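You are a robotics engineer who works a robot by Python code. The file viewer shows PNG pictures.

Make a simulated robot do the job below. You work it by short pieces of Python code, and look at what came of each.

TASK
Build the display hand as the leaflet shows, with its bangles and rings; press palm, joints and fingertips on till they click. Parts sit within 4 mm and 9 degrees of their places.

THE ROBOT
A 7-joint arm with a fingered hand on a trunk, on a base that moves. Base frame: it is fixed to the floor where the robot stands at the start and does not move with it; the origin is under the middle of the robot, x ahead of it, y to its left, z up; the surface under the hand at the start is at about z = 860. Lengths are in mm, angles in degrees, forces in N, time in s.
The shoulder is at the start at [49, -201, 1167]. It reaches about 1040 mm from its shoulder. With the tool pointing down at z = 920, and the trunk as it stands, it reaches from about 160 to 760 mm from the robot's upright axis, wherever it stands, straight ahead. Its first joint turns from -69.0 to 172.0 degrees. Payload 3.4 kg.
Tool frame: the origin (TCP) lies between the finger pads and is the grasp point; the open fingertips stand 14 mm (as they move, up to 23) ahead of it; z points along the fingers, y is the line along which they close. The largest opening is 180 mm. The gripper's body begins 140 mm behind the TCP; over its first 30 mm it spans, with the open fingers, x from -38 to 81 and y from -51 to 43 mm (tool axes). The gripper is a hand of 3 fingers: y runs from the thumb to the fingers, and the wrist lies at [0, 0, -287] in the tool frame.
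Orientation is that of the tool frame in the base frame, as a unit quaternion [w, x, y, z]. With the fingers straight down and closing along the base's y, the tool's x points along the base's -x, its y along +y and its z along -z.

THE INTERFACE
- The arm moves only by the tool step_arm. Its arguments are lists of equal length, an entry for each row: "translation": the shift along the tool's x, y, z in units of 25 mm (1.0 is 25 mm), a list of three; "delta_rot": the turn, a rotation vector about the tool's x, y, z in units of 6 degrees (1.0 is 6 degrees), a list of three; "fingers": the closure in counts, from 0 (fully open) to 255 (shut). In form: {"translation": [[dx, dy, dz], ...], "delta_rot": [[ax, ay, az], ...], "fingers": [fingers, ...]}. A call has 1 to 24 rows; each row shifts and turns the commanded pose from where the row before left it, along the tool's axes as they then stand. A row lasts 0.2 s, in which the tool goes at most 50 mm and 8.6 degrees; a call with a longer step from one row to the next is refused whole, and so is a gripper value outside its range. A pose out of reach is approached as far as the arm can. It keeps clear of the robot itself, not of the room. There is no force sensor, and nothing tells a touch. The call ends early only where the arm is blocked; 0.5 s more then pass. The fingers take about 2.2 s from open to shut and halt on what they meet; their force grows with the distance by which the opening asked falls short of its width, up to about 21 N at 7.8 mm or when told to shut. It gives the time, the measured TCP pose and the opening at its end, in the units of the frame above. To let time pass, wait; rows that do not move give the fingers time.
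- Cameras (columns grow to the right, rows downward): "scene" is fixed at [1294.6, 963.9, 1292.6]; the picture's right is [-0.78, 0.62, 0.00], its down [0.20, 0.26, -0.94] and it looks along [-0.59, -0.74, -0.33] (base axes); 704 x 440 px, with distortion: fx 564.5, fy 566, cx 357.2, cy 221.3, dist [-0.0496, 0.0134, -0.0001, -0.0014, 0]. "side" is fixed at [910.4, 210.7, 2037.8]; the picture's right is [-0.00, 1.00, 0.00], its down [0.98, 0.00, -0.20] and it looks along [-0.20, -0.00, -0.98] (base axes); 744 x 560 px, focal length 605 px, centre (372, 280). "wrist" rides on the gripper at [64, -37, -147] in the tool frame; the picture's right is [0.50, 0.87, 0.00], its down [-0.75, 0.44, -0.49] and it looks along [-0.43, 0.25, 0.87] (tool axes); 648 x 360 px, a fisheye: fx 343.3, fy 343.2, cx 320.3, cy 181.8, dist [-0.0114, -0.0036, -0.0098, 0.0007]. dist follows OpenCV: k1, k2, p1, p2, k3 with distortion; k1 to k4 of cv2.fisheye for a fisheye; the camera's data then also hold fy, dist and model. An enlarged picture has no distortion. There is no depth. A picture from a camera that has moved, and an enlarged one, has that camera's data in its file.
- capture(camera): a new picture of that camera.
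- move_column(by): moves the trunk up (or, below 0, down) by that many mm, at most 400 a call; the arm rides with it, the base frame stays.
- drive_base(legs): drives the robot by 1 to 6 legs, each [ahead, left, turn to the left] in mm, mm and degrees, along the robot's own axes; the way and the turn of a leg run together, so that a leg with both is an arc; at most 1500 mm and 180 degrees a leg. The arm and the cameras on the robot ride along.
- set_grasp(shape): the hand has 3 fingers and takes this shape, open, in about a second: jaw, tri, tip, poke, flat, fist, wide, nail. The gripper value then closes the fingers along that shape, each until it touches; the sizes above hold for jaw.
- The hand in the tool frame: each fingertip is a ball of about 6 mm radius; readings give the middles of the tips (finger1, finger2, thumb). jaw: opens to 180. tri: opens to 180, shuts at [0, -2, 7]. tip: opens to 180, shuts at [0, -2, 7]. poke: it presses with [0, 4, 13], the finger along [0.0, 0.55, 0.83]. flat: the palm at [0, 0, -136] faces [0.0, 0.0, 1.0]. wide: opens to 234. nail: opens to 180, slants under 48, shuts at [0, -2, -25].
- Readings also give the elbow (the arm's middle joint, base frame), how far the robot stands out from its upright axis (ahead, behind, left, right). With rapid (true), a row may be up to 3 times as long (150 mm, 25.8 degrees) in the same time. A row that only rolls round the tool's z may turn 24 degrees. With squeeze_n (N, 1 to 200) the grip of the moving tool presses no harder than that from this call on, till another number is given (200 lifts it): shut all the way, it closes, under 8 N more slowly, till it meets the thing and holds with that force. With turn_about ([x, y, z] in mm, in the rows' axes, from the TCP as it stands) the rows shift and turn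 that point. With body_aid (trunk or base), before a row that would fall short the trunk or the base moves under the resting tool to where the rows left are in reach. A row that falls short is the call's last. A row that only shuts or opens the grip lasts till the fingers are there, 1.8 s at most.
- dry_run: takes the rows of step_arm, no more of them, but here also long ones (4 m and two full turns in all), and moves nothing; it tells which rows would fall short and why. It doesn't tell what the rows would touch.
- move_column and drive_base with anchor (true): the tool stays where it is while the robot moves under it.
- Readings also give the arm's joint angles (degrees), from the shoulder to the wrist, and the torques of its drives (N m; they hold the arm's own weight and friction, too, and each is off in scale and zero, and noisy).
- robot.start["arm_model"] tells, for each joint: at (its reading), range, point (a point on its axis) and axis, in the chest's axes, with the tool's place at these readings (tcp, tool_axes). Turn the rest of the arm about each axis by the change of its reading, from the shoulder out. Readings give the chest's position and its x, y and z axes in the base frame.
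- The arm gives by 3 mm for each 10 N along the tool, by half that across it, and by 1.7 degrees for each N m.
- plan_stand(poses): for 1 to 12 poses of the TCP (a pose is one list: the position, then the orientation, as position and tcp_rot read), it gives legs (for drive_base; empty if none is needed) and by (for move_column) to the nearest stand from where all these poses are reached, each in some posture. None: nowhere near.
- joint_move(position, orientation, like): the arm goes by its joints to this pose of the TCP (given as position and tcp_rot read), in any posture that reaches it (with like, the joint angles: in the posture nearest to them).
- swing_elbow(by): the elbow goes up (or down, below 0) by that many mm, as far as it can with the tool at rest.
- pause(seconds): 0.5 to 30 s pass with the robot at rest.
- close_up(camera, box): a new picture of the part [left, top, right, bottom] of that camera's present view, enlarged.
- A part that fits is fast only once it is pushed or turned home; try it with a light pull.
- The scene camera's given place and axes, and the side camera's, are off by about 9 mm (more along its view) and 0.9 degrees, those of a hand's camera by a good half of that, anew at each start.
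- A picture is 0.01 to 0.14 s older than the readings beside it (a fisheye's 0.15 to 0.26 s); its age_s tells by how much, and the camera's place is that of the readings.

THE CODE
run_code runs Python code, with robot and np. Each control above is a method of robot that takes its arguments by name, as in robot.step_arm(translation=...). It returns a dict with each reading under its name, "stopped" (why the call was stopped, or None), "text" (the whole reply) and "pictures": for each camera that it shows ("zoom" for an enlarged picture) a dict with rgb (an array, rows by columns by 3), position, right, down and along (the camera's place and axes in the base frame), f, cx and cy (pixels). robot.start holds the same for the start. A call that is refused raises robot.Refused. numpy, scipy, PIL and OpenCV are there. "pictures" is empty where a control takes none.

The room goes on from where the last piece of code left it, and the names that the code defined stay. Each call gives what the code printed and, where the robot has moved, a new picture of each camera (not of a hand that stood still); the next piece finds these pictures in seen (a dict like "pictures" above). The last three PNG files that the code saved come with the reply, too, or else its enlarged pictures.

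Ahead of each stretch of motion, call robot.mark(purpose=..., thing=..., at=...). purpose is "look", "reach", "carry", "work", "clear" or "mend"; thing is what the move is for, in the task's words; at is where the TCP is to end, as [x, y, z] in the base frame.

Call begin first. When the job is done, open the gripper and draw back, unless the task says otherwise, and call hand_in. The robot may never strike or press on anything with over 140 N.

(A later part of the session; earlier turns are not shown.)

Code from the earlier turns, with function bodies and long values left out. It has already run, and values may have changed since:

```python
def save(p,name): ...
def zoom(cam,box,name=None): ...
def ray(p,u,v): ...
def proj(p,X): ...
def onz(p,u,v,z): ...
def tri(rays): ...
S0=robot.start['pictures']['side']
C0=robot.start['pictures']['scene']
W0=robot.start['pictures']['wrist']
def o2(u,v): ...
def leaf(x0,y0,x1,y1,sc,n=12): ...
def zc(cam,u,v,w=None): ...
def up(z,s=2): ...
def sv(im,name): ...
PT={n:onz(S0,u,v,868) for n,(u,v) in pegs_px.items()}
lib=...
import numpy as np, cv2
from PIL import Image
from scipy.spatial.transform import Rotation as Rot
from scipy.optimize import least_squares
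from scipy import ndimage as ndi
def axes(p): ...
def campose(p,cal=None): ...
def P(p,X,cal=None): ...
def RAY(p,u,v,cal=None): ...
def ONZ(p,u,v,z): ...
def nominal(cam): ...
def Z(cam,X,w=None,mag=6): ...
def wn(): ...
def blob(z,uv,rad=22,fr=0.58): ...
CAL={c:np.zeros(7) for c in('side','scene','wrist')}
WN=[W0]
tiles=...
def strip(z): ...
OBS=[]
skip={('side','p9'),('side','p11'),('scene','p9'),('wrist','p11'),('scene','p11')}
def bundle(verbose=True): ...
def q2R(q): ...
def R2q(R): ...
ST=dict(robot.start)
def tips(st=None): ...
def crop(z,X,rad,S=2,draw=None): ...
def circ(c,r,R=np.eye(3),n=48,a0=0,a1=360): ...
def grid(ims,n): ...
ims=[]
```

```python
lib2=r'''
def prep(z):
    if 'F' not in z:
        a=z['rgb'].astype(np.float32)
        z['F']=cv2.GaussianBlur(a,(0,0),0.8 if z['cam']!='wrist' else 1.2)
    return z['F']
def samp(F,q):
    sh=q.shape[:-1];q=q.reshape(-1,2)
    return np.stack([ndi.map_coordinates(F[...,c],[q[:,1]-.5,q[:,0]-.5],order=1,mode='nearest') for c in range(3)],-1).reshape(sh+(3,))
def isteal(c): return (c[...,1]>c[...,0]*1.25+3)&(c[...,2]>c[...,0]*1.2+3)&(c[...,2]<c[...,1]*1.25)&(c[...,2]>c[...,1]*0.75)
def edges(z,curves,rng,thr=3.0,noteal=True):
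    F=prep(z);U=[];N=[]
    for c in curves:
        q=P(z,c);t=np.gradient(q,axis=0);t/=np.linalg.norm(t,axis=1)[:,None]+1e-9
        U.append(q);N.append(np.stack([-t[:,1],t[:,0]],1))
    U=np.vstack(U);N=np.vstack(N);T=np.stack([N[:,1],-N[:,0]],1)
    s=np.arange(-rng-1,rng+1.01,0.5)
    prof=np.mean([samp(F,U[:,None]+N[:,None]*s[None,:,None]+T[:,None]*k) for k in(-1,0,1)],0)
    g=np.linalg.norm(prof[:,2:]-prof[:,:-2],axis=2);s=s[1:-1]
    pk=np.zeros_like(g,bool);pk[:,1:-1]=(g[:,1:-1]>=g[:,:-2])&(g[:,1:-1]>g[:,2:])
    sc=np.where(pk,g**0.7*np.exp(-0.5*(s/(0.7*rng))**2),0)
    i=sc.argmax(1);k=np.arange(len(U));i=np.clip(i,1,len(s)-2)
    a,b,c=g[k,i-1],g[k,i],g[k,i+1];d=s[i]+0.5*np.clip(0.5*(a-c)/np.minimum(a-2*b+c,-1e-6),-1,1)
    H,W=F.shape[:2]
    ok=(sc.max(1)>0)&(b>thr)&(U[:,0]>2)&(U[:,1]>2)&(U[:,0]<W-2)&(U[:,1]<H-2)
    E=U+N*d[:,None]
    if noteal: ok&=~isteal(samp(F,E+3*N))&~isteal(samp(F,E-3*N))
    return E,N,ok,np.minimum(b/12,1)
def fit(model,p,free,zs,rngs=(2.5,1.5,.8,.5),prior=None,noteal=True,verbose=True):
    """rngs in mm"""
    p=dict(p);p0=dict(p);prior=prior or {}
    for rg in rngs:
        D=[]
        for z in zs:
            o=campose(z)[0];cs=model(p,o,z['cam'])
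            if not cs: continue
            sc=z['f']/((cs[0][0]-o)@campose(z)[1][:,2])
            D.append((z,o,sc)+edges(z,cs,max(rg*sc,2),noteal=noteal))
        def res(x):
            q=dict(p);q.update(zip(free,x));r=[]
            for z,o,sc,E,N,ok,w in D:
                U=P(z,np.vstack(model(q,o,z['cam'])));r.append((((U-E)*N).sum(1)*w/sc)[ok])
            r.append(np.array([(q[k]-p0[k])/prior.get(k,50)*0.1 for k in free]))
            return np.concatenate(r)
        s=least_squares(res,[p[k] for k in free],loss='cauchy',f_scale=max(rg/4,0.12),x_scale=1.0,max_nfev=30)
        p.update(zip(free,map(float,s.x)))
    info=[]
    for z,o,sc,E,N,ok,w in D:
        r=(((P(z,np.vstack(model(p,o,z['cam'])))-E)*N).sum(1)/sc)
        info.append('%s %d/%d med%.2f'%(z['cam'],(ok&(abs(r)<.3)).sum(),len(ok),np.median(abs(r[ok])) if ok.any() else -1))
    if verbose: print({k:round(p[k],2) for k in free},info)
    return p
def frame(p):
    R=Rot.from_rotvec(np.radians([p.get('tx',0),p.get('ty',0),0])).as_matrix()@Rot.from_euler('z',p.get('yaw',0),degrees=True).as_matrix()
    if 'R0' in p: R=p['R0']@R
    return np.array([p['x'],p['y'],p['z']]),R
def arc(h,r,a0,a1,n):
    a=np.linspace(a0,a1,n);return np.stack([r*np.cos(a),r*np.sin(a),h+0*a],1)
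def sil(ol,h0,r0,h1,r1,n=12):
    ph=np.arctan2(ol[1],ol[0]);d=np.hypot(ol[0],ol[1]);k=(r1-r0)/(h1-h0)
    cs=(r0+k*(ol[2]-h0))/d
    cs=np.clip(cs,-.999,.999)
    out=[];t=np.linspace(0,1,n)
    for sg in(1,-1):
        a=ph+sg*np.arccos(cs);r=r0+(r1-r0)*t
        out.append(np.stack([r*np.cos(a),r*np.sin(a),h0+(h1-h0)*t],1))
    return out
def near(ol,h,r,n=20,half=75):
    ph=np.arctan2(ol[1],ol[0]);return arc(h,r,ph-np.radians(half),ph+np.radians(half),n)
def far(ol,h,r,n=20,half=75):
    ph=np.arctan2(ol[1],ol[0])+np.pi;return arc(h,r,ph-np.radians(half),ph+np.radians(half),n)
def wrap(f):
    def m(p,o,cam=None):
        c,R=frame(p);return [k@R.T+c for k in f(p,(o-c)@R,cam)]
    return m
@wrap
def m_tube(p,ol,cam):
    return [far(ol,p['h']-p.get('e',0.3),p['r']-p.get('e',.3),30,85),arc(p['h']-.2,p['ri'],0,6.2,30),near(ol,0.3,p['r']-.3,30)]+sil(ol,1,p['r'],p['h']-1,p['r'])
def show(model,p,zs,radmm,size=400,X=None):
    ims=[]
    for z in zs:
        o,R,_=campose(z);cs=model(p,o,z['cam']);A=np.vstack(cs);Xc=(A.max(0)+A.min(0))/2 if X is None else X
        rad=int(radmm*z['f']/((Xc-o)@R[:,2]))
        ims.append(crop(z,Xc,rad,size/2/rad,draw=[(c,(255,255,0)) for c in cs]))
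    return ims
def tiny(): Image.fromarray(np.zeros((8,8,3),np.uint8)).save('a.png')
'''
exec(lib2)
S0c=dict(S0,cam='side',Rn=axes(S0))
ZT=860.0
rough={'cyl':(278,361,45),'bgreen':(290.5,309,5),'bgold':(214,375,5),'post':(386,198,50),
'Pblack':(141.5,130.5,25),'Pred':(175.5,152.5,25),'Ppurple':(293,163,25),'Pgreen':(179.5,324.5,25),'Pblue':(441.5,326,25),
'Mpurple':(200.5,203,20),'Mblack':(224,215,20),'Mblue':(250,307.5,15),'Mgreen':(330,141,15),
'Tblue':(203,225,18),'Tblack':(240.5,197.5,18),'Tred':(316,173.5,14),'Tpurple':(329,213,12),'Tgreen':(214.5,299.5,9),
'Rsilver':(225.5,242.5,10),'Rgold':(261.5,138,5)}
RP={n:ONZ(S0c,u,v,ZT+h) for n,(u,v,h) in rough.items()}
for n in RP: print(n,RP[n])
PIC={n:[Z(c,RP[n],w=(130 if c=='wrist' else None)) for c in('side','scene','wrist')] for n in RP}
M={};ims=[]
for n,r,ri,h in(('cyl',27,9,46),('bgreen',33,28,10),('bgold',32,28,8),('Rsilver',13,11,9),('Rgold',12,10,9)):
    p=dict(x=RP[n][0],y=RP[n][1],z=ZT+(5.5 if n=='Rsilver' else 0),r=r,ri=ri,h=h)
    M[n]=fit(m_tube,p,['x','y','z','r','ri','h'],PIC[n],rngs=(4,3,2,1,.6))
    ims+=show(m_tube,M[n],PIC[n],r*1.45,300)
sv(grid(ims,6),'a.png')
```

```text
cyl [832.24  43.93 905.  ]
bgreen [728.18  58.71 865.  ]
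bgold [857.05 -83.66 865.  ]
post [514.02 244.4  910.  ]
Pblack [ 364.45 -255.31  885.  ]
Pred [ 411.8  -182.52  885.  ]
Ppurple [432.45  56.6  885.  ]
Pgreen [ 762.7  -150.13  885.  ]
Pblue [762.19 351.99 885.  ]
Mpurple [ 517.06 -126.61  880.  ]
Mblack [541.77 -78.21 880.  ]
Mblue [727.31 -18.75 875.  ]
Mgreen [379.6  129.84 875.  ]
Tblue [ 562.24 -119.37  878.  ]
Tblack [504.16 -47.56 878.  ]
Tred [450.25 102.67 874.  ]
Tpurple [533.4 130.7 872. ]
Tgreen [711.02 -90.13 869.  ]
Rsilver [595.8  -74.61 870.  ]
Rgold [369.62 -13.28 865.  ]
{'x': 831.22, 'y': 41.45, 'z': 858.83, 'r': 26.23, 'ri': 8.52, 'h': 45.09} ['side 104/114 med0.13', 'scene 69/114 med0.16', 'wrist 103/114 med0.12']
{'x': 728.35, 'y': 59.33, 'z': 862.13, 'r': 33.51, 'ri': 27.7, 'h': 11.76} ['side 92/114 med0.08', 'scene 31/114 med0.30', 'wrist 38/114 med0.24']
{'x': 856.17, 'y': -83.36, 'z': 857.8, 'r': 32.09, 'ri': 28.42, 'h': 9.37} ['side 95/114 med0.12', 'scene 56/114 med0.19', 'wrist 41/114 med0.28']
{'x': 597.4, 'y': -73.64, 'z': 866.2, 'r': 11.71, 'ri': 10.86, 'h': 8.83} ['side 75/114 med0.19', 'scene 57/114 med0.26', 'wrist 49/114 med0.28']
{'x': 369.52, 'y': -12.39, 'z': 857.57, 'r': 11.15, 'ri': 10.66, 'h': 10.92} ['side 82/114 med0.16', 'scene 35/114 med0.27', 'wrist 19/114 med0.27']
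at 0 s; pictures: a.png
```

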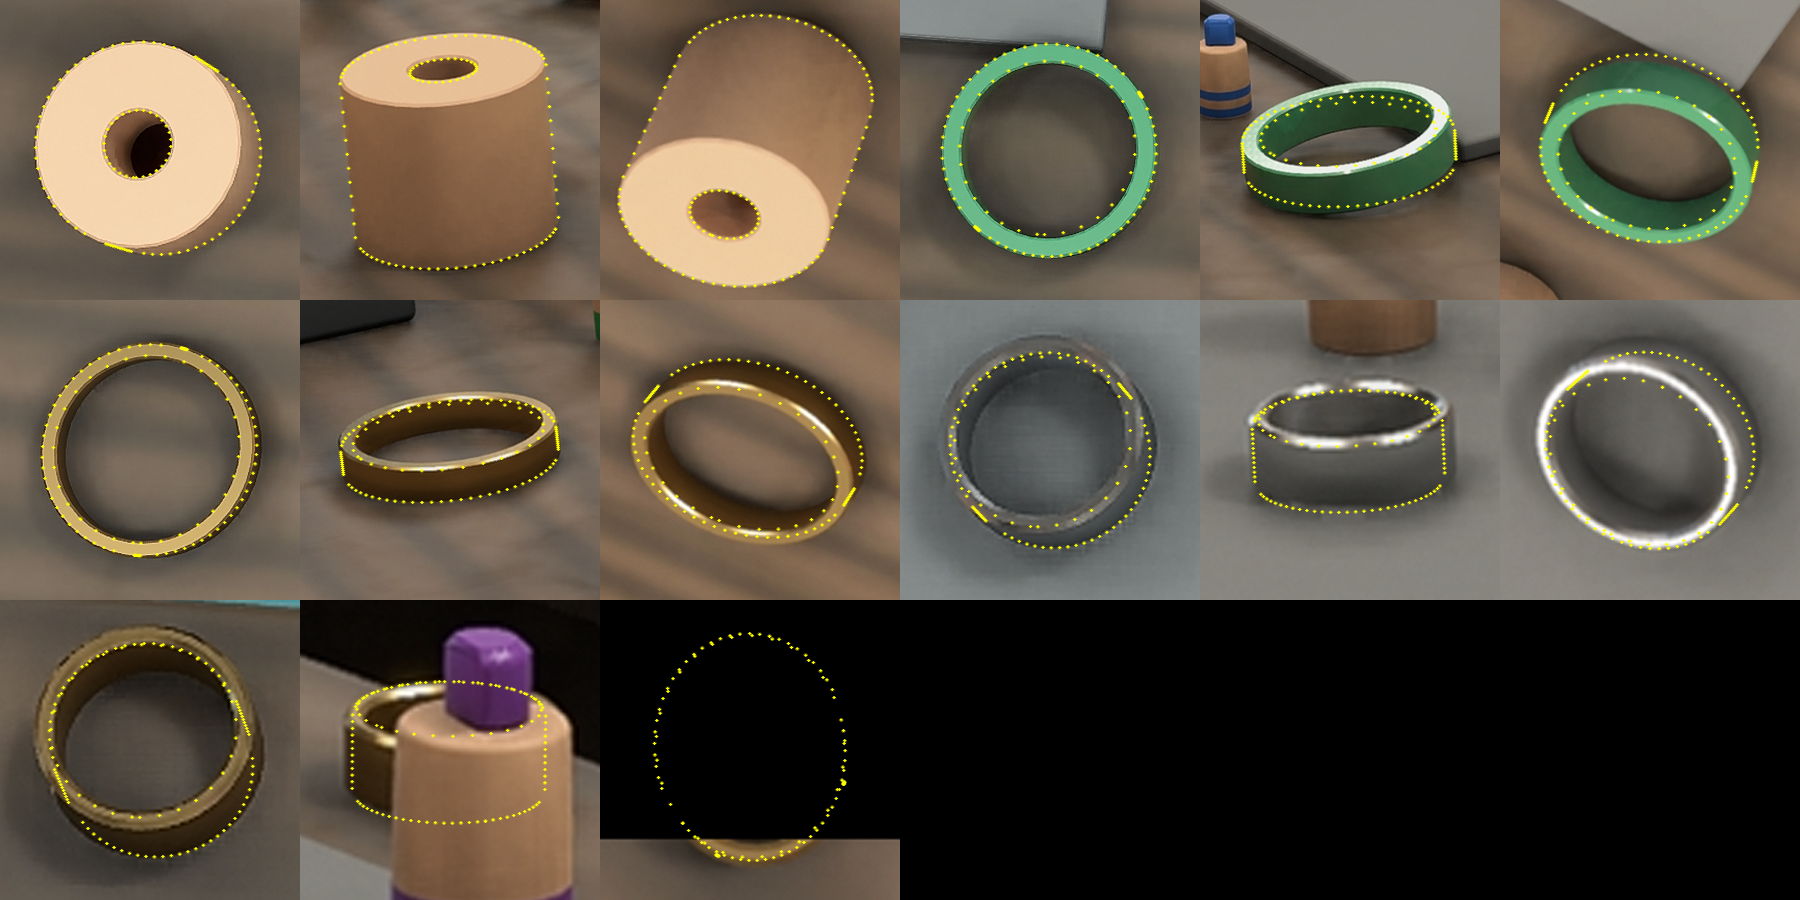

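```python
ims=[]
M['bgreen']=fit(m_tube,dict(M['bgreen'],tx=0,ty=5,r=34,ri=28.4,h=11),['x','y','z','r','ri','h','tx','ty'],PIC['bgreen'],rngs=(2.5,2,1,.6))
M['bgold']=fit(m_tube,dict(M['bgold'],z=859,r=32.5,ri=28.4,h=9,e=.6),['x','y','z','r','h'],PIC['bgold'],rngs=(1.5,1,.6))
M['Rsilver']=fit(m_tube,dict(x=595.9,y=-74.2,z=865.5,r=13.2,ri=11,h=10,e=.5),['x','y','z','r','h','ri'],PIC['Rsilver'],rngs=(1,.7,.5))
M['Rgold']=fit(m_tube,dict(x=369,y=-13,z=859.5,r=13.2,ri=11,h=10,e=.5),['x','y','r','h','ri'],PIC['Rgold'][:2],rngs=(1,.7,.5))
for n in('bgreen','bgold','Rsilver','Rgold'): ims+=show(m_tube,M[n],PIC[n],M[n]['r']*1.35,280)
sv(grid(ims,6),'a.png')
ims=[]
for n in('Pblack','Pred','Ppurple','Pgreen','Pblue','Mpurple','Mblack','Mblue','Mgreen'):
    for z in PIC[n][:2]:
        o,R,_=campose(z);rad=int(32*z['f']/((RP[n]-o)@R[:,2]));ims.append(crop(z,RP[n],rad,140/rad))
sv(grid(ims,6),'b.png')
```

```text
{'x': 727.85, 'y': 59.93, 'z': 862.59, 'r': 33.57, 'ri': 27.7, 'h': 14.1, 'tx': 0.08, 'ty': 6.88} ['side 77/114 med0.20', 'scene 73/114 med0.15', 'wrist 87/114 med0.14']
{'x': 856.15, 'y': -83.54, 'z': 857.77, 'r': 32.12, 'h': 9.9} ['side 72/114 med0.18', 'scene 51/114 med0.20', 'wrist 35/114 med0.39']
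{'x': 596.33, 'y': -74.13, 'z': 864.69, 'r': 12.67, 'h': 11.19, 'ri': 10.87} ['side 94/114 med0.14', 'scene 93/114 med0.10', 'wrist 78/114 med0.11']
{'x': 369.29, 'y': -12.39, 'r': 12.4, 'h': 10.53, 'ri': 11.25} ['side 89/114 med0.11', 'scene 28/114 med0.28']
at 0 s; pictures: a.png, b.png
```

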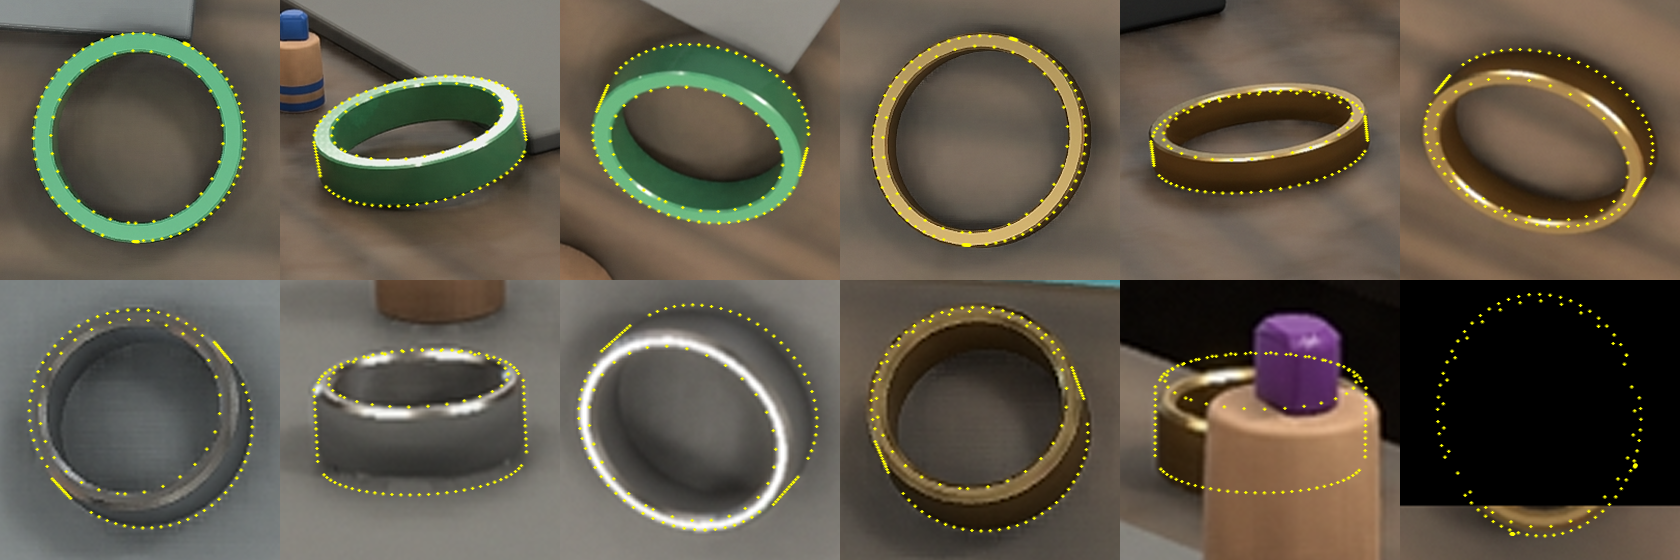

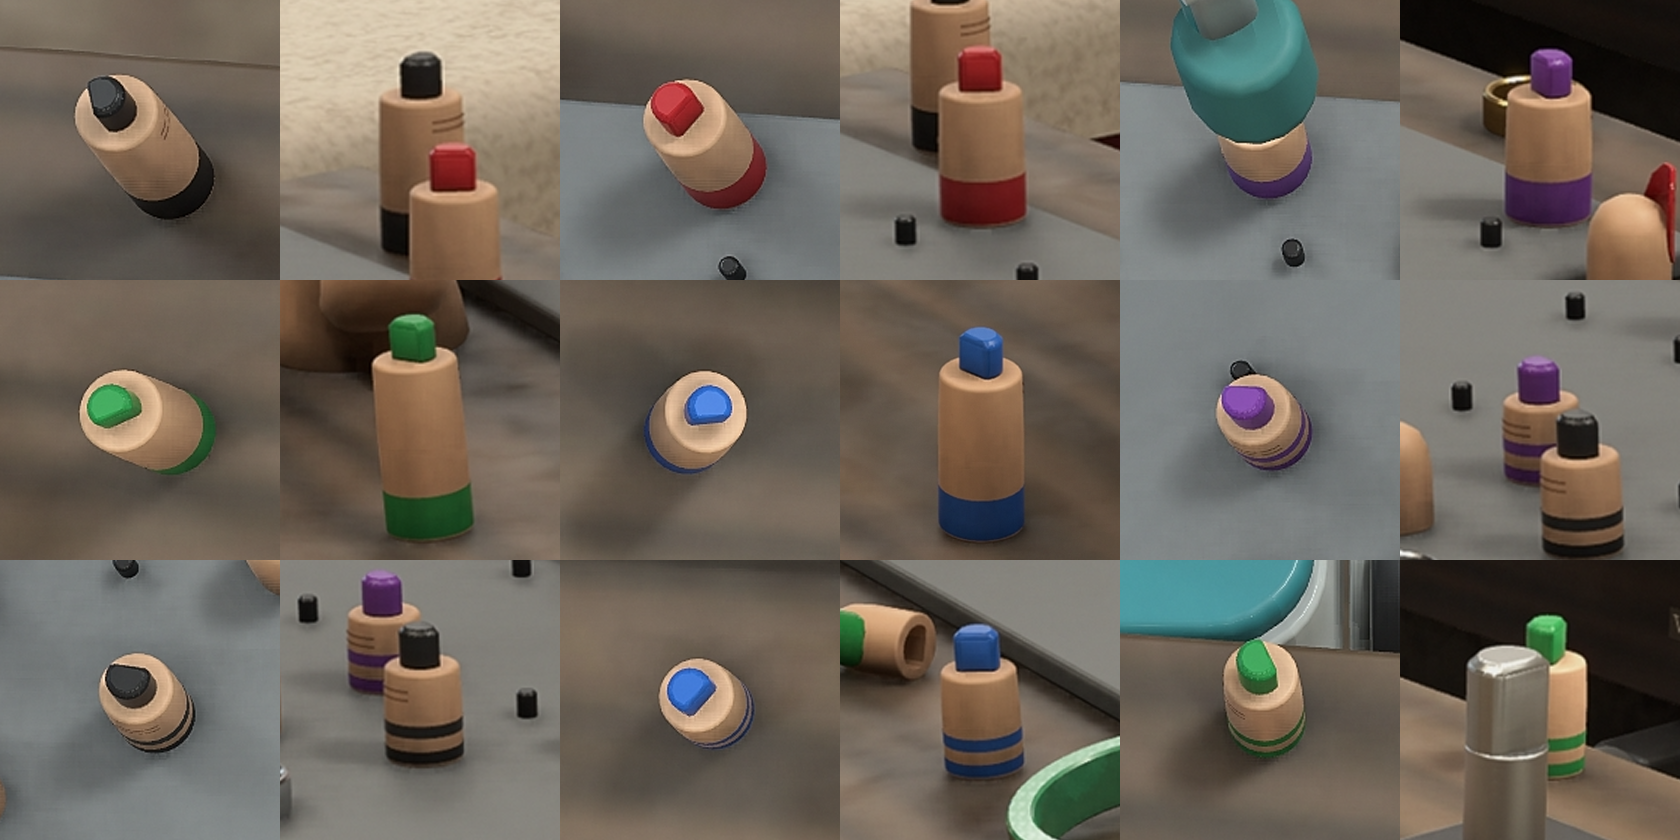

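```python
lib2=lib2.replace("        D=[]\n","        D=[];p['_fz']={k:v for k,v in p.items() if k!='_fz'}\n").replace("    if verbose: print({k:round","    p.pop('_fz')\n    if verbose: print({k:round")
lib2=lib2.replace("c,R=frame(p);return [k@R.T+c for k in f(p,(o-c)@R,cam)]","c,R=frame(p);c0,R0=frame(p.get('_fz',p));return [k@R.T+c for k in f(p,(o-c0)@R0,cam)]")
exec(lib2)
lib3=r'''
def runs(pts,mask):
    out=[];i=0;n=len(mask)
    while i<n:
        if mask[i]:
            j=i
            while j<n and mask[j]: j+=1
            if j-i>=2: out.append(pts[i:j])
            i=j
        else: i+=1
    return out
def dpeg(ol,h0,hp,rp,d,c,off=(0,0),base=True,A0=54):
    ol=ol-np.array([off[0],off[1],0]);ph=np.arctan2(ol[1],ol[0]);el=np.degrees(np.arctan2(ol[2]-h0,np.hypot(ol[0],ol[1])))
    a=np.radians(np.linspace(A0+8,360-A0-8,26));f=np.cos(a-ph);ff=np.cos(ph);out=[]
    def ring(h,k): return np.stack([(rp-k)*np.cos(a),(rp-k)*np.sin(a),h+0*a],1)
    t=np.linspace(-.62,.62,12)*5
    def flat(h,k): return np.stack([d-k+0*t,t*rp/5,h+0*t],1)
    ht,k=(h0+hp-c,0) if el>45 else (h0+hp,c)
    out+=runs(ring(ht,k),f<(-0.1 if el>45 else -0.5))
    if ff<-0.15: out.append(flat(ht,k))
    if base:
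        out+=runs(ring(h0,0),f>0.15)
        if ff>0.15: out.append(flat(h0,0))
    if el<78:
        for sg in(1,-1):
            b=(ph+sg*np.pi/2+np.pi)%(2*np.pi)-np.pi;hh=np.linspace(h0+1,h0+hp-c-.5,7)
            if abs(b)>np.radians(A0): xy=(rp*np.cos(b),rp*np.sin(b))
            elif abs(b)<np.radians(8): continue
            else: xy=(d,np.sign(b)*np.sqrt(max(rp*rp-d*d,1)))
            out.append(np.stack([xy[0]+0*hh,xy[1]+0*hh,hh],1))
    return [k+np.array([off[0],off[1],0]) for k in out]
@wrap
def m_joint(p,ol,cam):
    h=p['h'];el=np.degrees(np.arctan2(ol[2]-h,np.hypot(ol[0],ol[1])))
    out=dpeg(ol,h,p['hp'],p['rp'],p['d'],p['c'])
    if el<84:
        if not p.get('nobase'):
            out+=[near(ol,0.3,p['r0']-.15,16,70)]
            for b in p['bands']: out.append(near(ol,p[b],p['r0']+(p['r1']-p['r0'])*p[b]/h+.05,16,65))
        out+=sil(ol,p.get('s0',1.5),p['r0'],h-1.8,p['r1'],12)
    if el>45:
        ph=np.arctan2(ol[1],ol[0])
        if el<72:
            for sg in(1,-1): out.append(arc(h-1.2,p['r1']-.15,ph+sg*np.radians(95),ph+sg*np.radians(135),8))
        else: out.append(far(ol,h-1.2,p['r1']-.15,20,85))
    return out
@wrap
def m_post(p,ol,cam):
    out=dpeg(ol,p['h'],p['hp'],p['rp'],p['d'],p['c'],base=False)
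    out+=sil(ol,1,p['rp'],p['h']-1,p['rp'],14)+[near(ol,0,p['rp'],14),near(ol,p['h']-.2,p['rp'],14)]
    return out
'''
exec(lib3)
ZM=865.3
init={'Pblack':(-80,37,859.5),'Pred':(45,29,ZM),'Ppurple':(85,29,ZM),'Pgreen':(25,40,859),'Pblue':(5,38,859),'Mpurple':(180,20,ZM),'Mblack':(175,22,ZM),'Mblue':(48,24,859),'Mgreen':(115,26,859.5)}
# peg-top pixel in the 280 px side crops above -> start position
top={'Pblack':(104,96),'Pred':(113,105),'Pgreen':(110,125),'Pblue':(150,124),'Mpurple':(125,124),'Mblack':(125,122),'Mblue':(129,130),'Mgreen':(138,102)}
ims=[]
for n,(yaw,h,z0) in init.items():
    zs=PIC[n]
    if n in top:
        z=zs[0];o,R,_=campose(z);rad=int(32*z['f']/((RP[n]-o)@R[:,2]));uv=np.round(P(z,RP[n])[0])-rad+np.array(top[n])*rad/140
        X=ONZ(z,*uv,z0+h+9)
    else: X=np.array([429.5,57,0])
    p=dict(x=X[0],y=X[1],z=z0,yaw=yaw,h=h,r0=9.9,r1=9.4,hp=9,rp=4.9,d=2.9,c=1.2,bands=['b1'] if n[0]=='P' else ['b1','b2'],b1=10 if n[0]=='P' else 3,b2=9.5)
    if n[0]=='M': p.update(r0=9.3,r1=8.9)
    p=fit(m_joint,p,['x','y','h'],zs,rngs=(3,2),verbose=False)
    M[n]=fit(m_joint,p,['x','y','z','h','yaw','r0','r1','hp','rp','d']+p['bands'],zs,rngs=(1.2,.8,.6,.5))
    ims+=show(m_joint,M[n],zs,30,280)
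sv(grid(ims,6),'a.png')
```

```text
{'x': 362.29, 'y': -257.44, 'z': 859.07, 'h': 35.68, 'yaw': -70.18, 'r0': 9.82, 'r1': 9.5, 'hp': 9.05, 'rp': 4.82, 'd': 2.71, 'b1': 10.39} ['side 121/122 med0.06', 'scene 76/104 med0.05', 'wrist 0/120 med-1.00']
{'x': 411.27, 'y': -182.61, 'z': 866.42, 'h': 30.34, 'yaw': 52.94, 'r0': 9.8, 'r1': 9.51, 'hp': 7.68, 'rp': 4.9, 'd': 2.88, 'b1': 11.08} ['side 107/119 med0.10', 'scene 92/99 med0.08', 'wrist 0/123 med-1.00']
{'x': 429.69, 'y': 56.55, 'z': 866.27, 'h': 29.14, 'yaw': 90.1, 'r0': 9.75, 'r1': 9.58, 'hp': 9.38, 'rp': 4.87, 'd': 4.03, 'b1': 11.17} ['side 46/122 med0.09', 'scene 77/102 med0.08', 'wrist 91/112 med0.07']
{'x': 762.42, 'y': -150.2, 'z': 859.53, 'h': 40.4, 'yaw': 25.42, 'r0': 10.04, 'r1': 9.4, 'hp': 9.1, 'rp': 4.88, 'd': 2.88, 'b1': 10.18} ['side 119/122 med0.04', 'scene 98/101 med0.06', 'wrist 76/104 med0.18']
{'x': 761.77, 'y': 351.77, 'z': 859.13, 'h': 38.11, 'yaw': 6.1, 'r0': 9.92, 'r1': 9.47, 'hp': 9.05, 'rp': 4.88, 'd': 2.84, 'b1': 10.33} ['side 111/113 med0.06', 'scene 102/102 med0.04', 'wrist 75/103 med0.17']
{'x': 516.1, 'y': -127.03, 'z': 866.43, 'h': 18.31, 'yaw': 177.62, 'r0': 8.86, 'r1': 8.59, 'hp': 9.01, 'rp': 4.88, 'd': 2.75, 'b1': 0.88, 'b2': 7.12} ['side 135/138 med0.06', 'scene 83/120 med0.10', 'wrist 110/139 med0.07']
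{'x': 541.68, 'y': -77.27, 'z': 866.87, 'h': 21.91, 'yaw': 170.82, 'r0': 8.98, 'r1': 8.55, 'hp': 9.2, 'rp': 4.86, 'd': 2.64, 'b1': 0.79, 'b2': 6.84} ['side 135/139 med0.06', 'scene 99/120 med0.09', 'wrist 127/136 med0.04']
{'x': 727.32, 'y': -18.3, 'z': 859.42, 'h': 23.3, 'yaw': 54.93, 'r0': 9.1, 'r1': 8.51, 'hp': 8.99, 'rp': 4.9, 'd': 2.69, 'b1': 3.19, 'b2': 9.13} ['side 131/141 med0.06', 'scene 113/116 med0.08', 'wrist 128/138 med0.09']
{'x': 377.85, 'y': 130.62, 'z': 859.36, 'h': 25.4, 'yaw': 116.13, 'r0': 8.81, 'r1': 8.63, 'hp': 8.95, 'rp': 4.94, 'd': 2.71, 'b1': 3.06, 'b2': 9.11} ['side 118/139 med0.09', 'scene 85/120 med0.06', 'wrist 118/141 med0.11']
at 0 s; pictures: a.png
```

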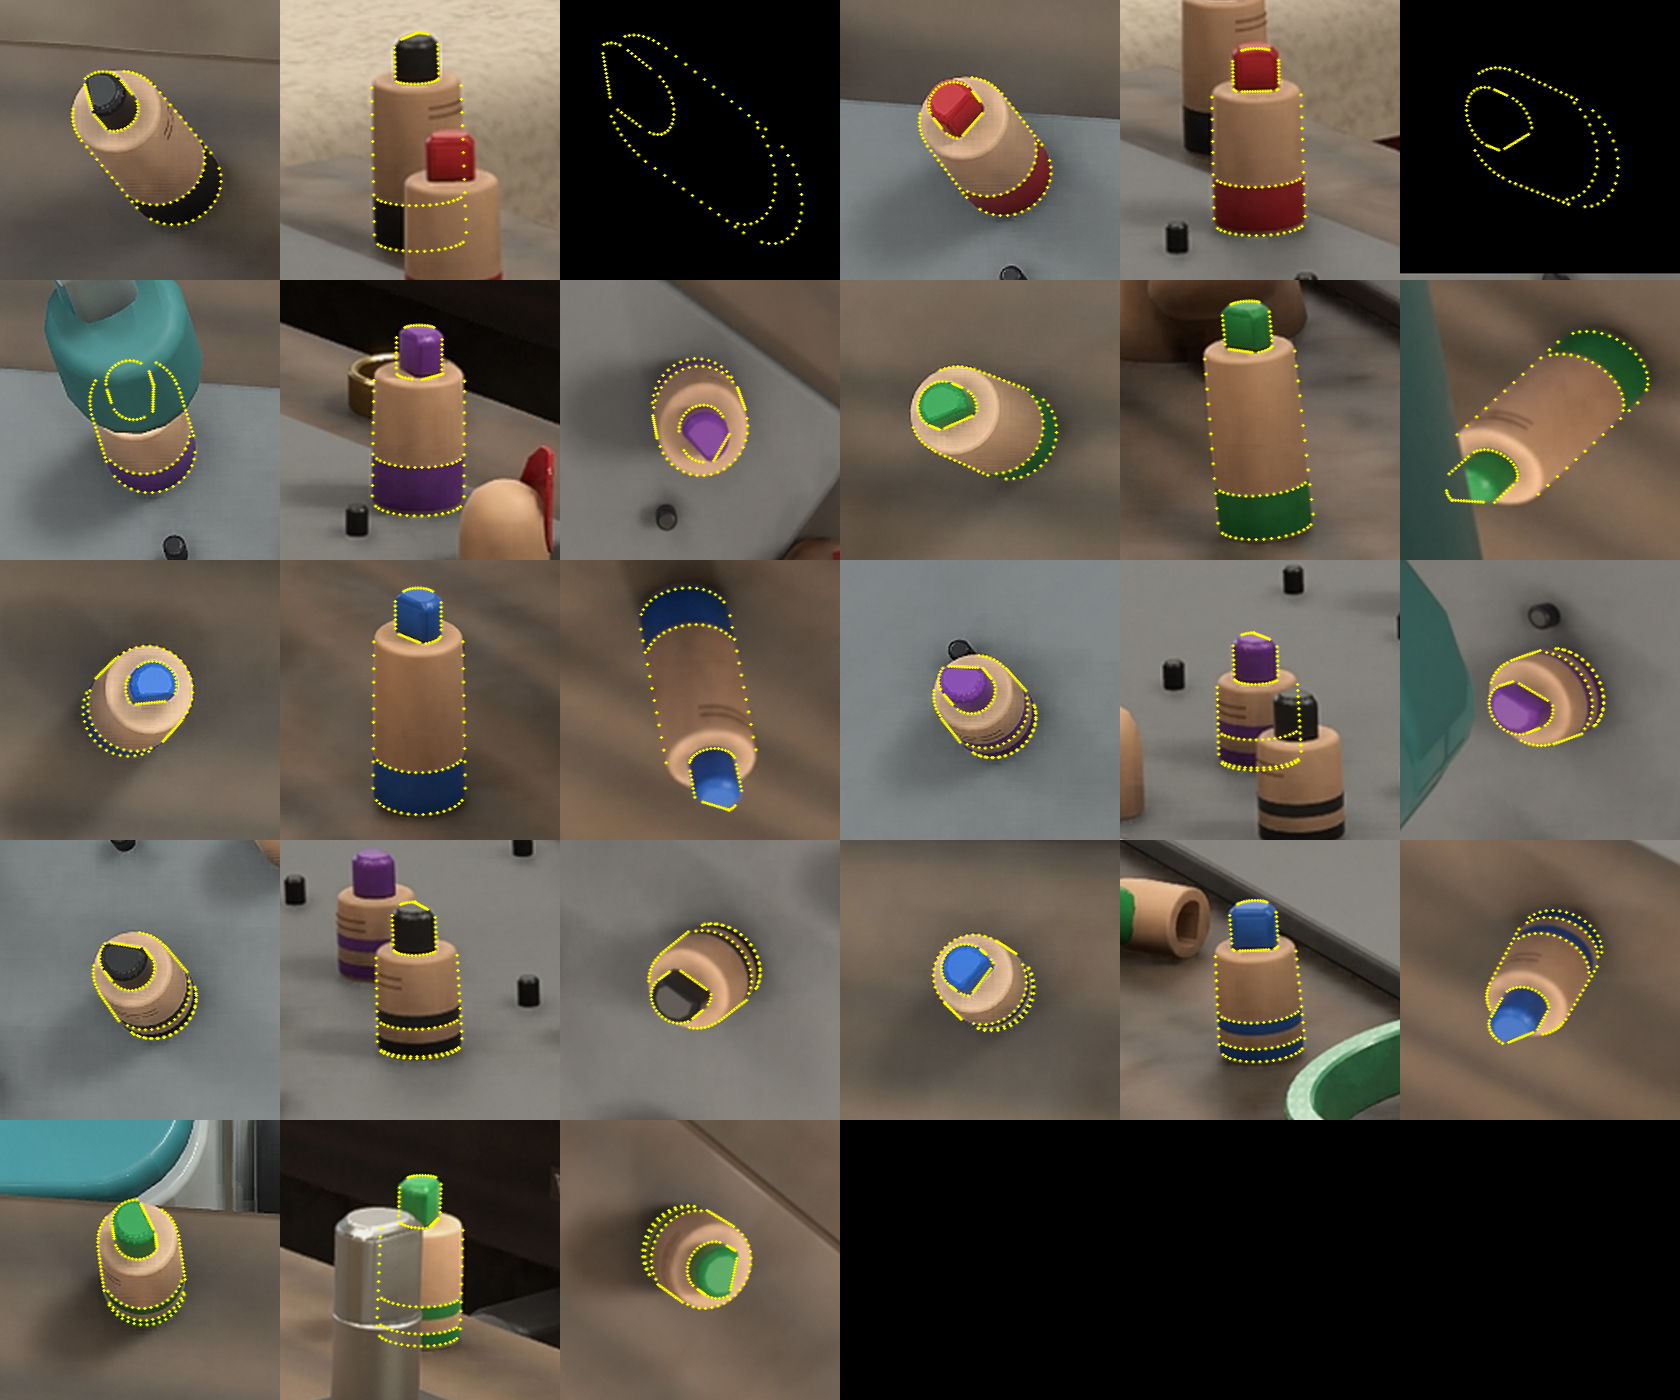

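```python
ZT=859.2;ZM=867.2
for n in init:
    p=dict(M[n]);top_=p['z']+p['h'];p['z']=ZM if p['z']>863 else ZT;p['h']=top_-p['z'];p.update(hp=9,rp=4.9,d=2.78,b1=10.3 if n[0]=='P' else 3.1,b2=9.1)
    p.update(dict(r0=9.9,r1=9.47) if n[0]=='P' else dict(r0=8.95,r1=8.57))
    if n=='Ppurple': p['yaw']=80
    M[n]=fit(m_joint,p,['x','y','h','yaw'],PIC[n],rngs=(.8,.5,.4))
lib4=r'''
@wrap
def m_palm(p,ol,cam):
    # local x = flat normal (palm side); local y toward the thumb
    out=[]
    for k in p.get('which',range(5)):
        y,h=((k-1.5)*p['s'],p['h']) if k<4 else (p['yt'],p['ht'])
        out+=dpeg(ol,h,9,4.9,2.78,1.2,off=(0,y))
        o2=ol-[0,y,0];el=np.degrees(np.arctan2(o2[2]-h,np.hypot(o2[0],o2[1])))
        out.append(near(o2,h+.1,p['rd'],24,140 if el>45 else 110)+[0,y,0])
    if p.get('rb'): out.append(near(ol,.3,p['rb'],24,60)+[p.get('bx',0),p.get('by',0),0])
    return out
'''
exec(lib4)
zs_=zc('side',110,300);zs_.update(cam='side',Rn=axes(zs_));zc_=zc('scene',245,205);zc_.update(cam='scene',Rn=axes(zc_))
A=[tri([RAY(zs_,*(np.array(a)/2)),RAY(zc_,*(np.array(b)/2))]) for a,b in(((342,369),(377,36)),((784,510),(436,117)),((1078,614),(483,370)))]
print(A)
pu,bk,th=[a[0] for a in A];dv=bk-pu;s=np.linalg.norm(dv[:2])/3;c=(pu+bk)/2;yaw=np.degrees(np.arctan2(dv[1],dv[0]))-90
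p=dict(x=c[0],y=c[1],z=ZT,yaw=yaw,s=s,h=c[2]-ZT,yt=np.linalg.norm((th-c)[:2]),ht=th[2]-ZT,rd=9.5)
PIC['palm']=[Z(k,c-[0,0,35],w=130 if k=='wrist' else 130) for k in('side','scene','wrist')]
p=fit(m_palm,p,['x','y','yaw','s','h','yt','ht','rd'],PIC['palm'],rngs=(1.5,1,.6,.5))
M['palm']=p
ims=show(m_palm,dict(p,rb=26),PIC['palm'],75,560)
p=dict(x=513,y=244,z=ZT+16,yaw=86,h=45,hp=18,rp=7.8,d=4.5,c=1.5)
p=fit(m_post,p,['x','y','z','h','hp'],PIC['post'],rngs=(3,2,1))
M['post']=fit(m_post,p,['x','y','z','h','hp','rp','d','yaw'],PIC['post'],rngs=(1,.6,.5))
ims+=show(m_post,M['post'],PIC['post'],42,560)
sv(grid(ims,3),'a.png')
ims=[]
for n in('Tblue','Tblack','Tred','Tpurple','Tgreen'):
    for z in PIC[n]:
        o,R,_=campose(z);rad=int(24*z['f']/((RP[n]-o)@R[:,2]));ims.append(crop(z,RP[n],rad,140/rad))
sv(grid(ims,6),'b.png')
```

```text
{'x': 362.27, 'y': -257.48, 'h': 35.58, 'yaw': -67.94} ['side 118/122 med0.04', 'scene 75/104 med0.07', 'wrist 0/121 med-1.00']
{'x': 411.34, 'y': -182.54, 'h': 29.58, 'yaw': 53.2} ['side 117/119 med0.04', 'scene 89/99 med0.07', 'wrist 0/123 med-1.00']
{'x': 429.72, 'y': 56.57, 'h': 28.55, 'yaw': 86.79} ['side 43/123 med0.05', 'scene 72/102 med0.13', 'wrist 88/113 med0.08']
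{'x': 762.45, 'y': -150.17, 'h': 40.76, 'yaw': 24.44} ['side 120/122 med0.06', 'scene 90/102 med0.14', 'wrist 75/104 med0.17']
{'x': 761.81, 'y': 351.8, 'h': 38.08, 'yaw': 6.16} ['side 111/113 med0.06', 'scene 102/102 med0.03', 'wrist 65/103 med0.22']
{'x': 516.13, 'y': -127.05, 'h': 17.55, 'yaw': 177.38} ['side 133/138 med0.05', 'scene 75/120 med0.15', 'wrist 112/139 med0.08']
{'x': 541.72, 'y': -77.27, 'h': 21.64, 'yaw': 167.42} ['side 134/139 med0.06', 'scene 100/120 med0.13', 'wrist 129/136 med0.05']
{'x': 727.32, 'y': -18.3, 'h': 23.5, 'yaw': 55.2} ['side 133/141 med0.06', 'scene 112/116 med0.17', 'wrist 125/138 med0.09']
{'x': 377.81, 'y': 130.55, 'h': 25.52, 'yaw': 116.2} ['side 127/139 med0.08', 'scene 85/120 med0.14', 'wrist 116/141 med0.17']
[(array([ 698.2 , -324.04,  947.63]), [0.045162691290503085, 0.04516269129039094]), (array([ 719.55, -254.71,  947.51]), [0.061686245764524986, 0.06168624576414755]), (array([ 728.38, -225.87,  903.2 ]), [0.04963768198185788, 0.04963768198198884])]
{'x': 708.92, 'y': -289.41, 'yaw': -17.13, 's': 24.18, 'h': 88.06, 'yt': 66.48, 'ht': 43.8, 'rd': 9.5} ['side 247/280 med0.05', 'scene 226/279 med0.07', 'wrist 218/350 med0.13']
{'x': 514.85, 'y': 244.77, 'z': 878.41, 'h': 45.96, 'hp': 13.29} ['side 60/75 med0.17', 'scene 72/83 med0.10', 'wrist 66/88 med0.11']
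{'x': 514.84, 'y': 244.77, 'z': 878.47, 'h': 45.97, 'hp': 13.23, 'rp': 7.91, 'd': 3.78, 'yaw': 77.53} ['side 60/76 med0.12', 'scene 74/82 med0.06', 'wrist 68/87 med0.07']
at 0 s; pictures: a.png, b.png
```

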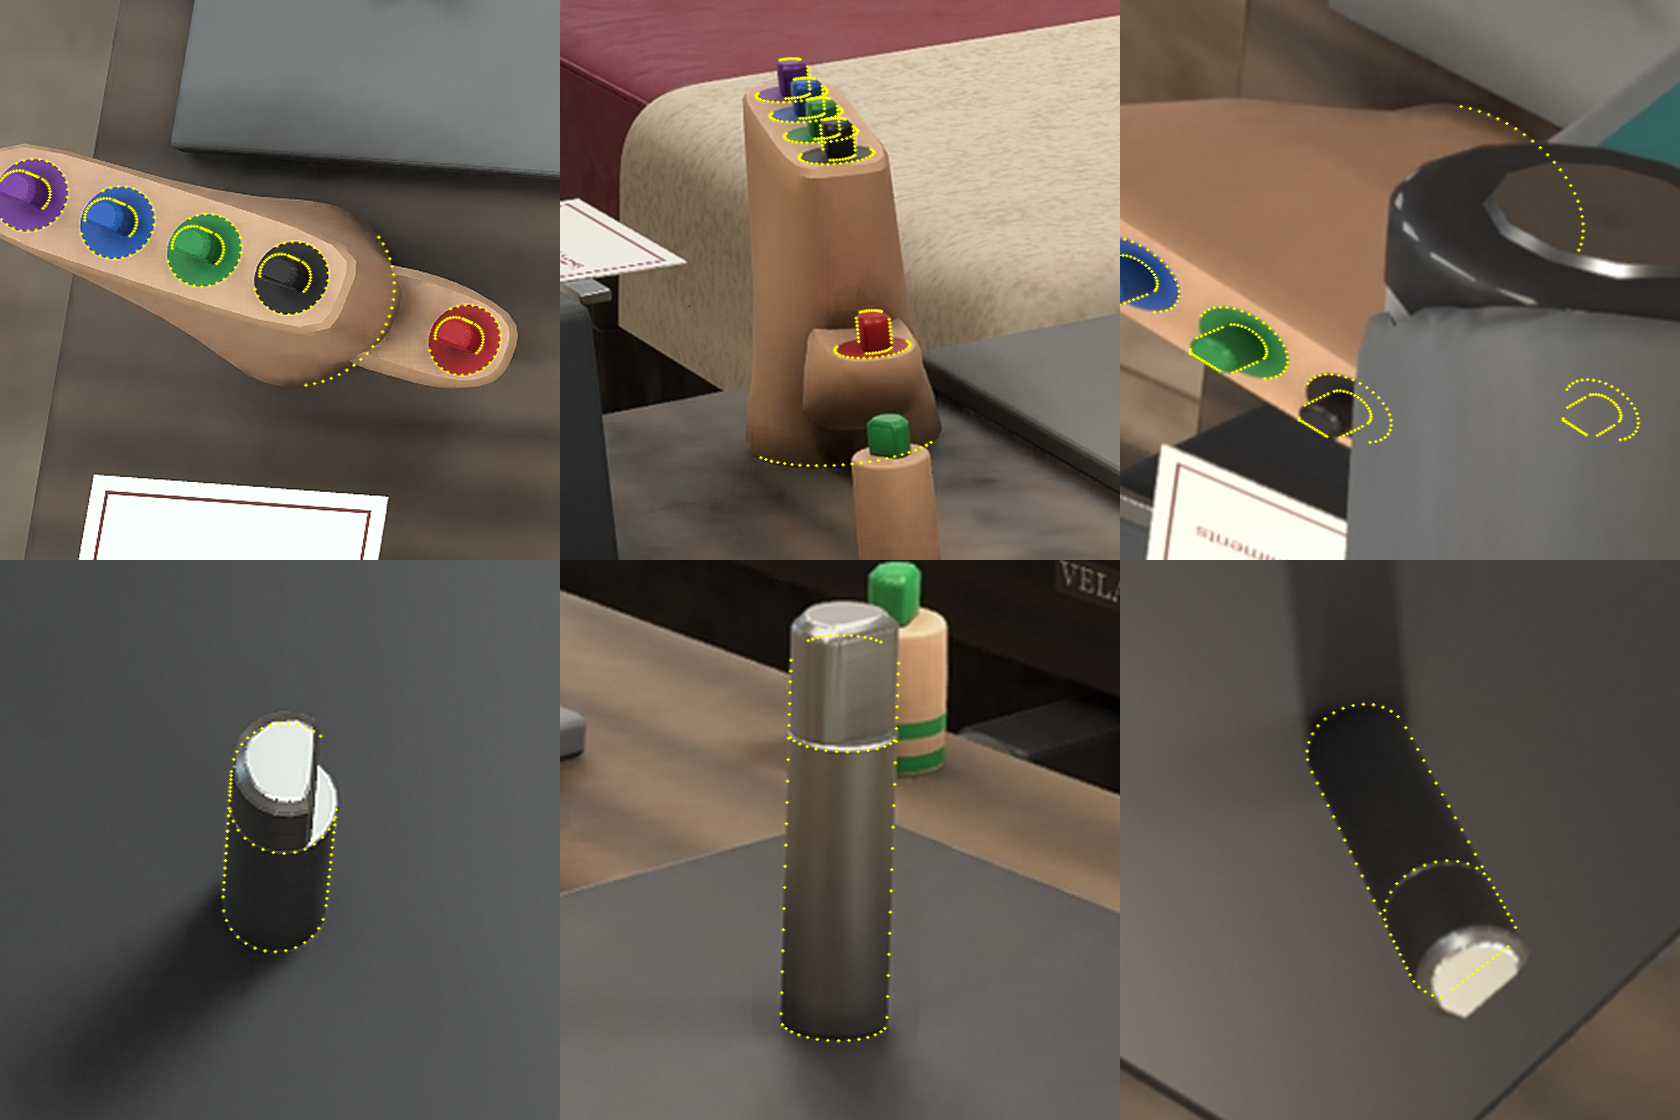

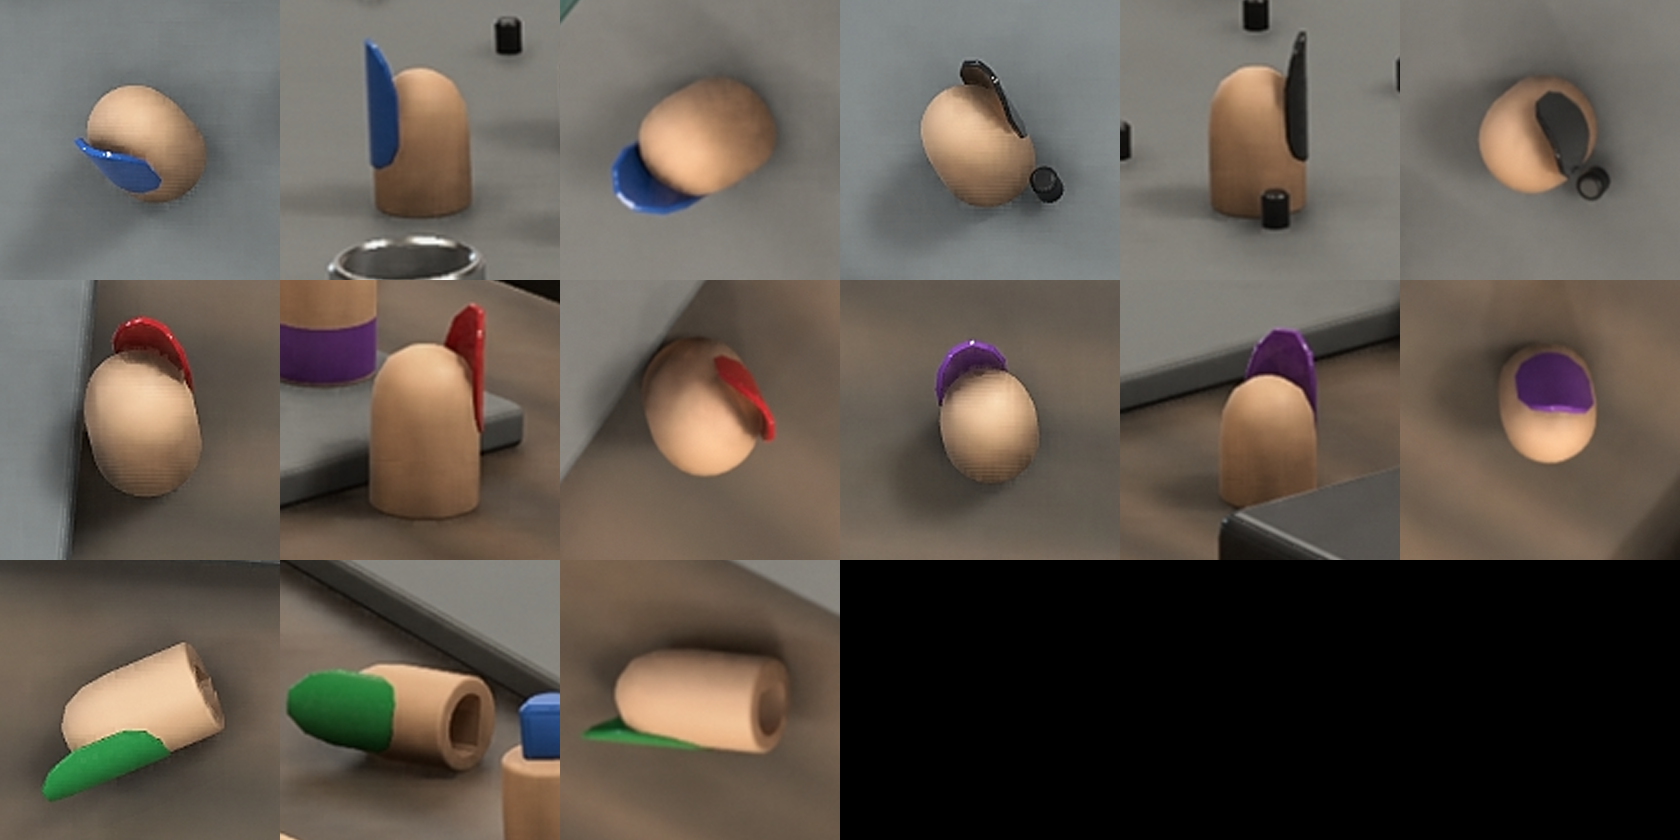

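```python
M['post']=fit(m_post,dict(M['post'],hp=18.2,yaw=86,d=4.4,c=1.8),['x','y','z','h','hp','rp','d','yaw'],PIC['post'],rngs=(.8,.6,.5))
z=zc('side',385,205);z.update(cam='side',Rn=axes(z))
a,b,c_,d_=[ONZ(z,u/2,v/2,877.5) for u,v in((385,140),(1180,206),(1126,968),(316,906))]
print('stand',a,b,c_,d_,[np.degrees(np.arctan2(*(v[[1,0]]))) for v in(b-a,c_-d_,d_-a,c_-b)])
def cp(p,cam): return dict(p,cam=cam,Rn=axes(p))
def RAW(p,cam,u,v):
    q=cp(p,cam);o,R,s=campose(q);return ray(dict(q,position=o,right=R[:,0],down=R[:,1],along=R[:,2]),u,v)
print('leaf top corner',tri([RAW(S0,'side',466.5,185.5),RAW(C0,'scene',472,127)]))
print('leaf foot',[ONZ(S0c,u,v,860) for u,v in((441,250),(466,163),(646,311))])
print('table',[ONZ(S0c,u,v,ZT) for u,v in((113,120),(688,161),(698,481),(60,433))])
print('mat',[ONZ(S0c,u,v,ZM) for u,v in((119,146),(312,160),(299,291),(97,278))])
print('box',[ONZ(S0c,u,v,935) for u,v in((70,342),(84,324),(127,327),(143,348))], tri([RAW(S0,'side',127,327),RAW(C0,'scene',206,190)]))
z=zc('wrist',324,180,648);z.update(cam='wrist',Rn=axes(z))
print('casters',ONZ(z,632/2,402/2,40),ONZ(z,715/2,464/2,40),'base front',ONZ(z,668/2,345/2,250),ONZ(z,735/2,395/2,250))
R0=np.diag([-1.,1,-1])
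def Rd(psi): return Rot.from_euler('z',psi,degrees=True).as_matrix()@R0
poses=[[856,-83,872]+R2q(Rd(90)),[831,41,895]+R2q(Rd(90)),[762,352,890]+R2q(Rd(10)),[709,-289,935]+R2q(Rd(90)),[362,-257,890]+R2q(Rd(52)),[369,-12,872]+R2q(Rd(90)),[378,131,880]+R2q(Rd(116)),[515,245,1140]+R2q(Rd(86)),[515,245,900]+R2q(Rd(86))]
r=robot.plan_stand(poses=[list(map(float,p)) for p in poses]);print(r['text'])
sv(up(zoom('scene',[60,200,444,440]),1.5),'a.png')
```

```text
{'x': 514.86, 'y': 244.78, 'z': 878.48, 'h': 45.97, 'hp': 18.63, 'rp': 7.9, 'd': 4.67, 'yaw': 81.95} ['side 63/76 med0.11', 'scene 81/83 med0.04', 'wrist 73/87 med0.05']
stand [442.37 182.28 877.5 ] [453.11 317.04 877.5 ] [586.72 306.73 877.5 ] [577.1 172.4 877.5] [np.float64(85.44673026848372), np.float64(85.90148933367828), np.float64(-4.194342331641362), np.float64(-4.4103323238295635)]
leaf top corner (array([ 566.32,  367.41, 1125.22]), [0.8653253981190158, 0.8653253981190543])
leaf foot [array([605.46, 356.56, 860.  ]), array([419.19, 411.49, 860.  ]), array([726.57, 759.44, 860.  ])]
table [array([ 329.19, -327.37,  859.2 ]), array([410.6 , 873.88, 859.2 ]), array([1047.1 ,  830.31,  859.2 ]), array([ 966.92, -369.3 ,  859.2 ])]
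mat [array([ 390.84, -306.09,  867.2 ]), array([418.25,  93.07, 867.2 ]), array([692.6 ,  74.55, 867.2 ]), array([ 669.34, -324.66,  867.2 ])]
box [array([ 802.31, -331.16,  935.  ]), array([ 769.21, -309.04,  935.  ]), array([ 774.2, -230. ,  935. ]), array([ 812.33, -197.67,  935.  ])] (array([ 773.81, -231.22,  931.92]), [0.022592762351555908, 0.022592762351634047])
casters [ 231.52 -138.88   40.  ] [235.85 197.64  40.  ] base front [111.81 -90.83 250.  ] [104.97 116.58 250.  ]
legs: [[75.0, 225.0, 0.0]]
by: -200.0
at 0 s; pictures: scene, wrist, side, a.png
```

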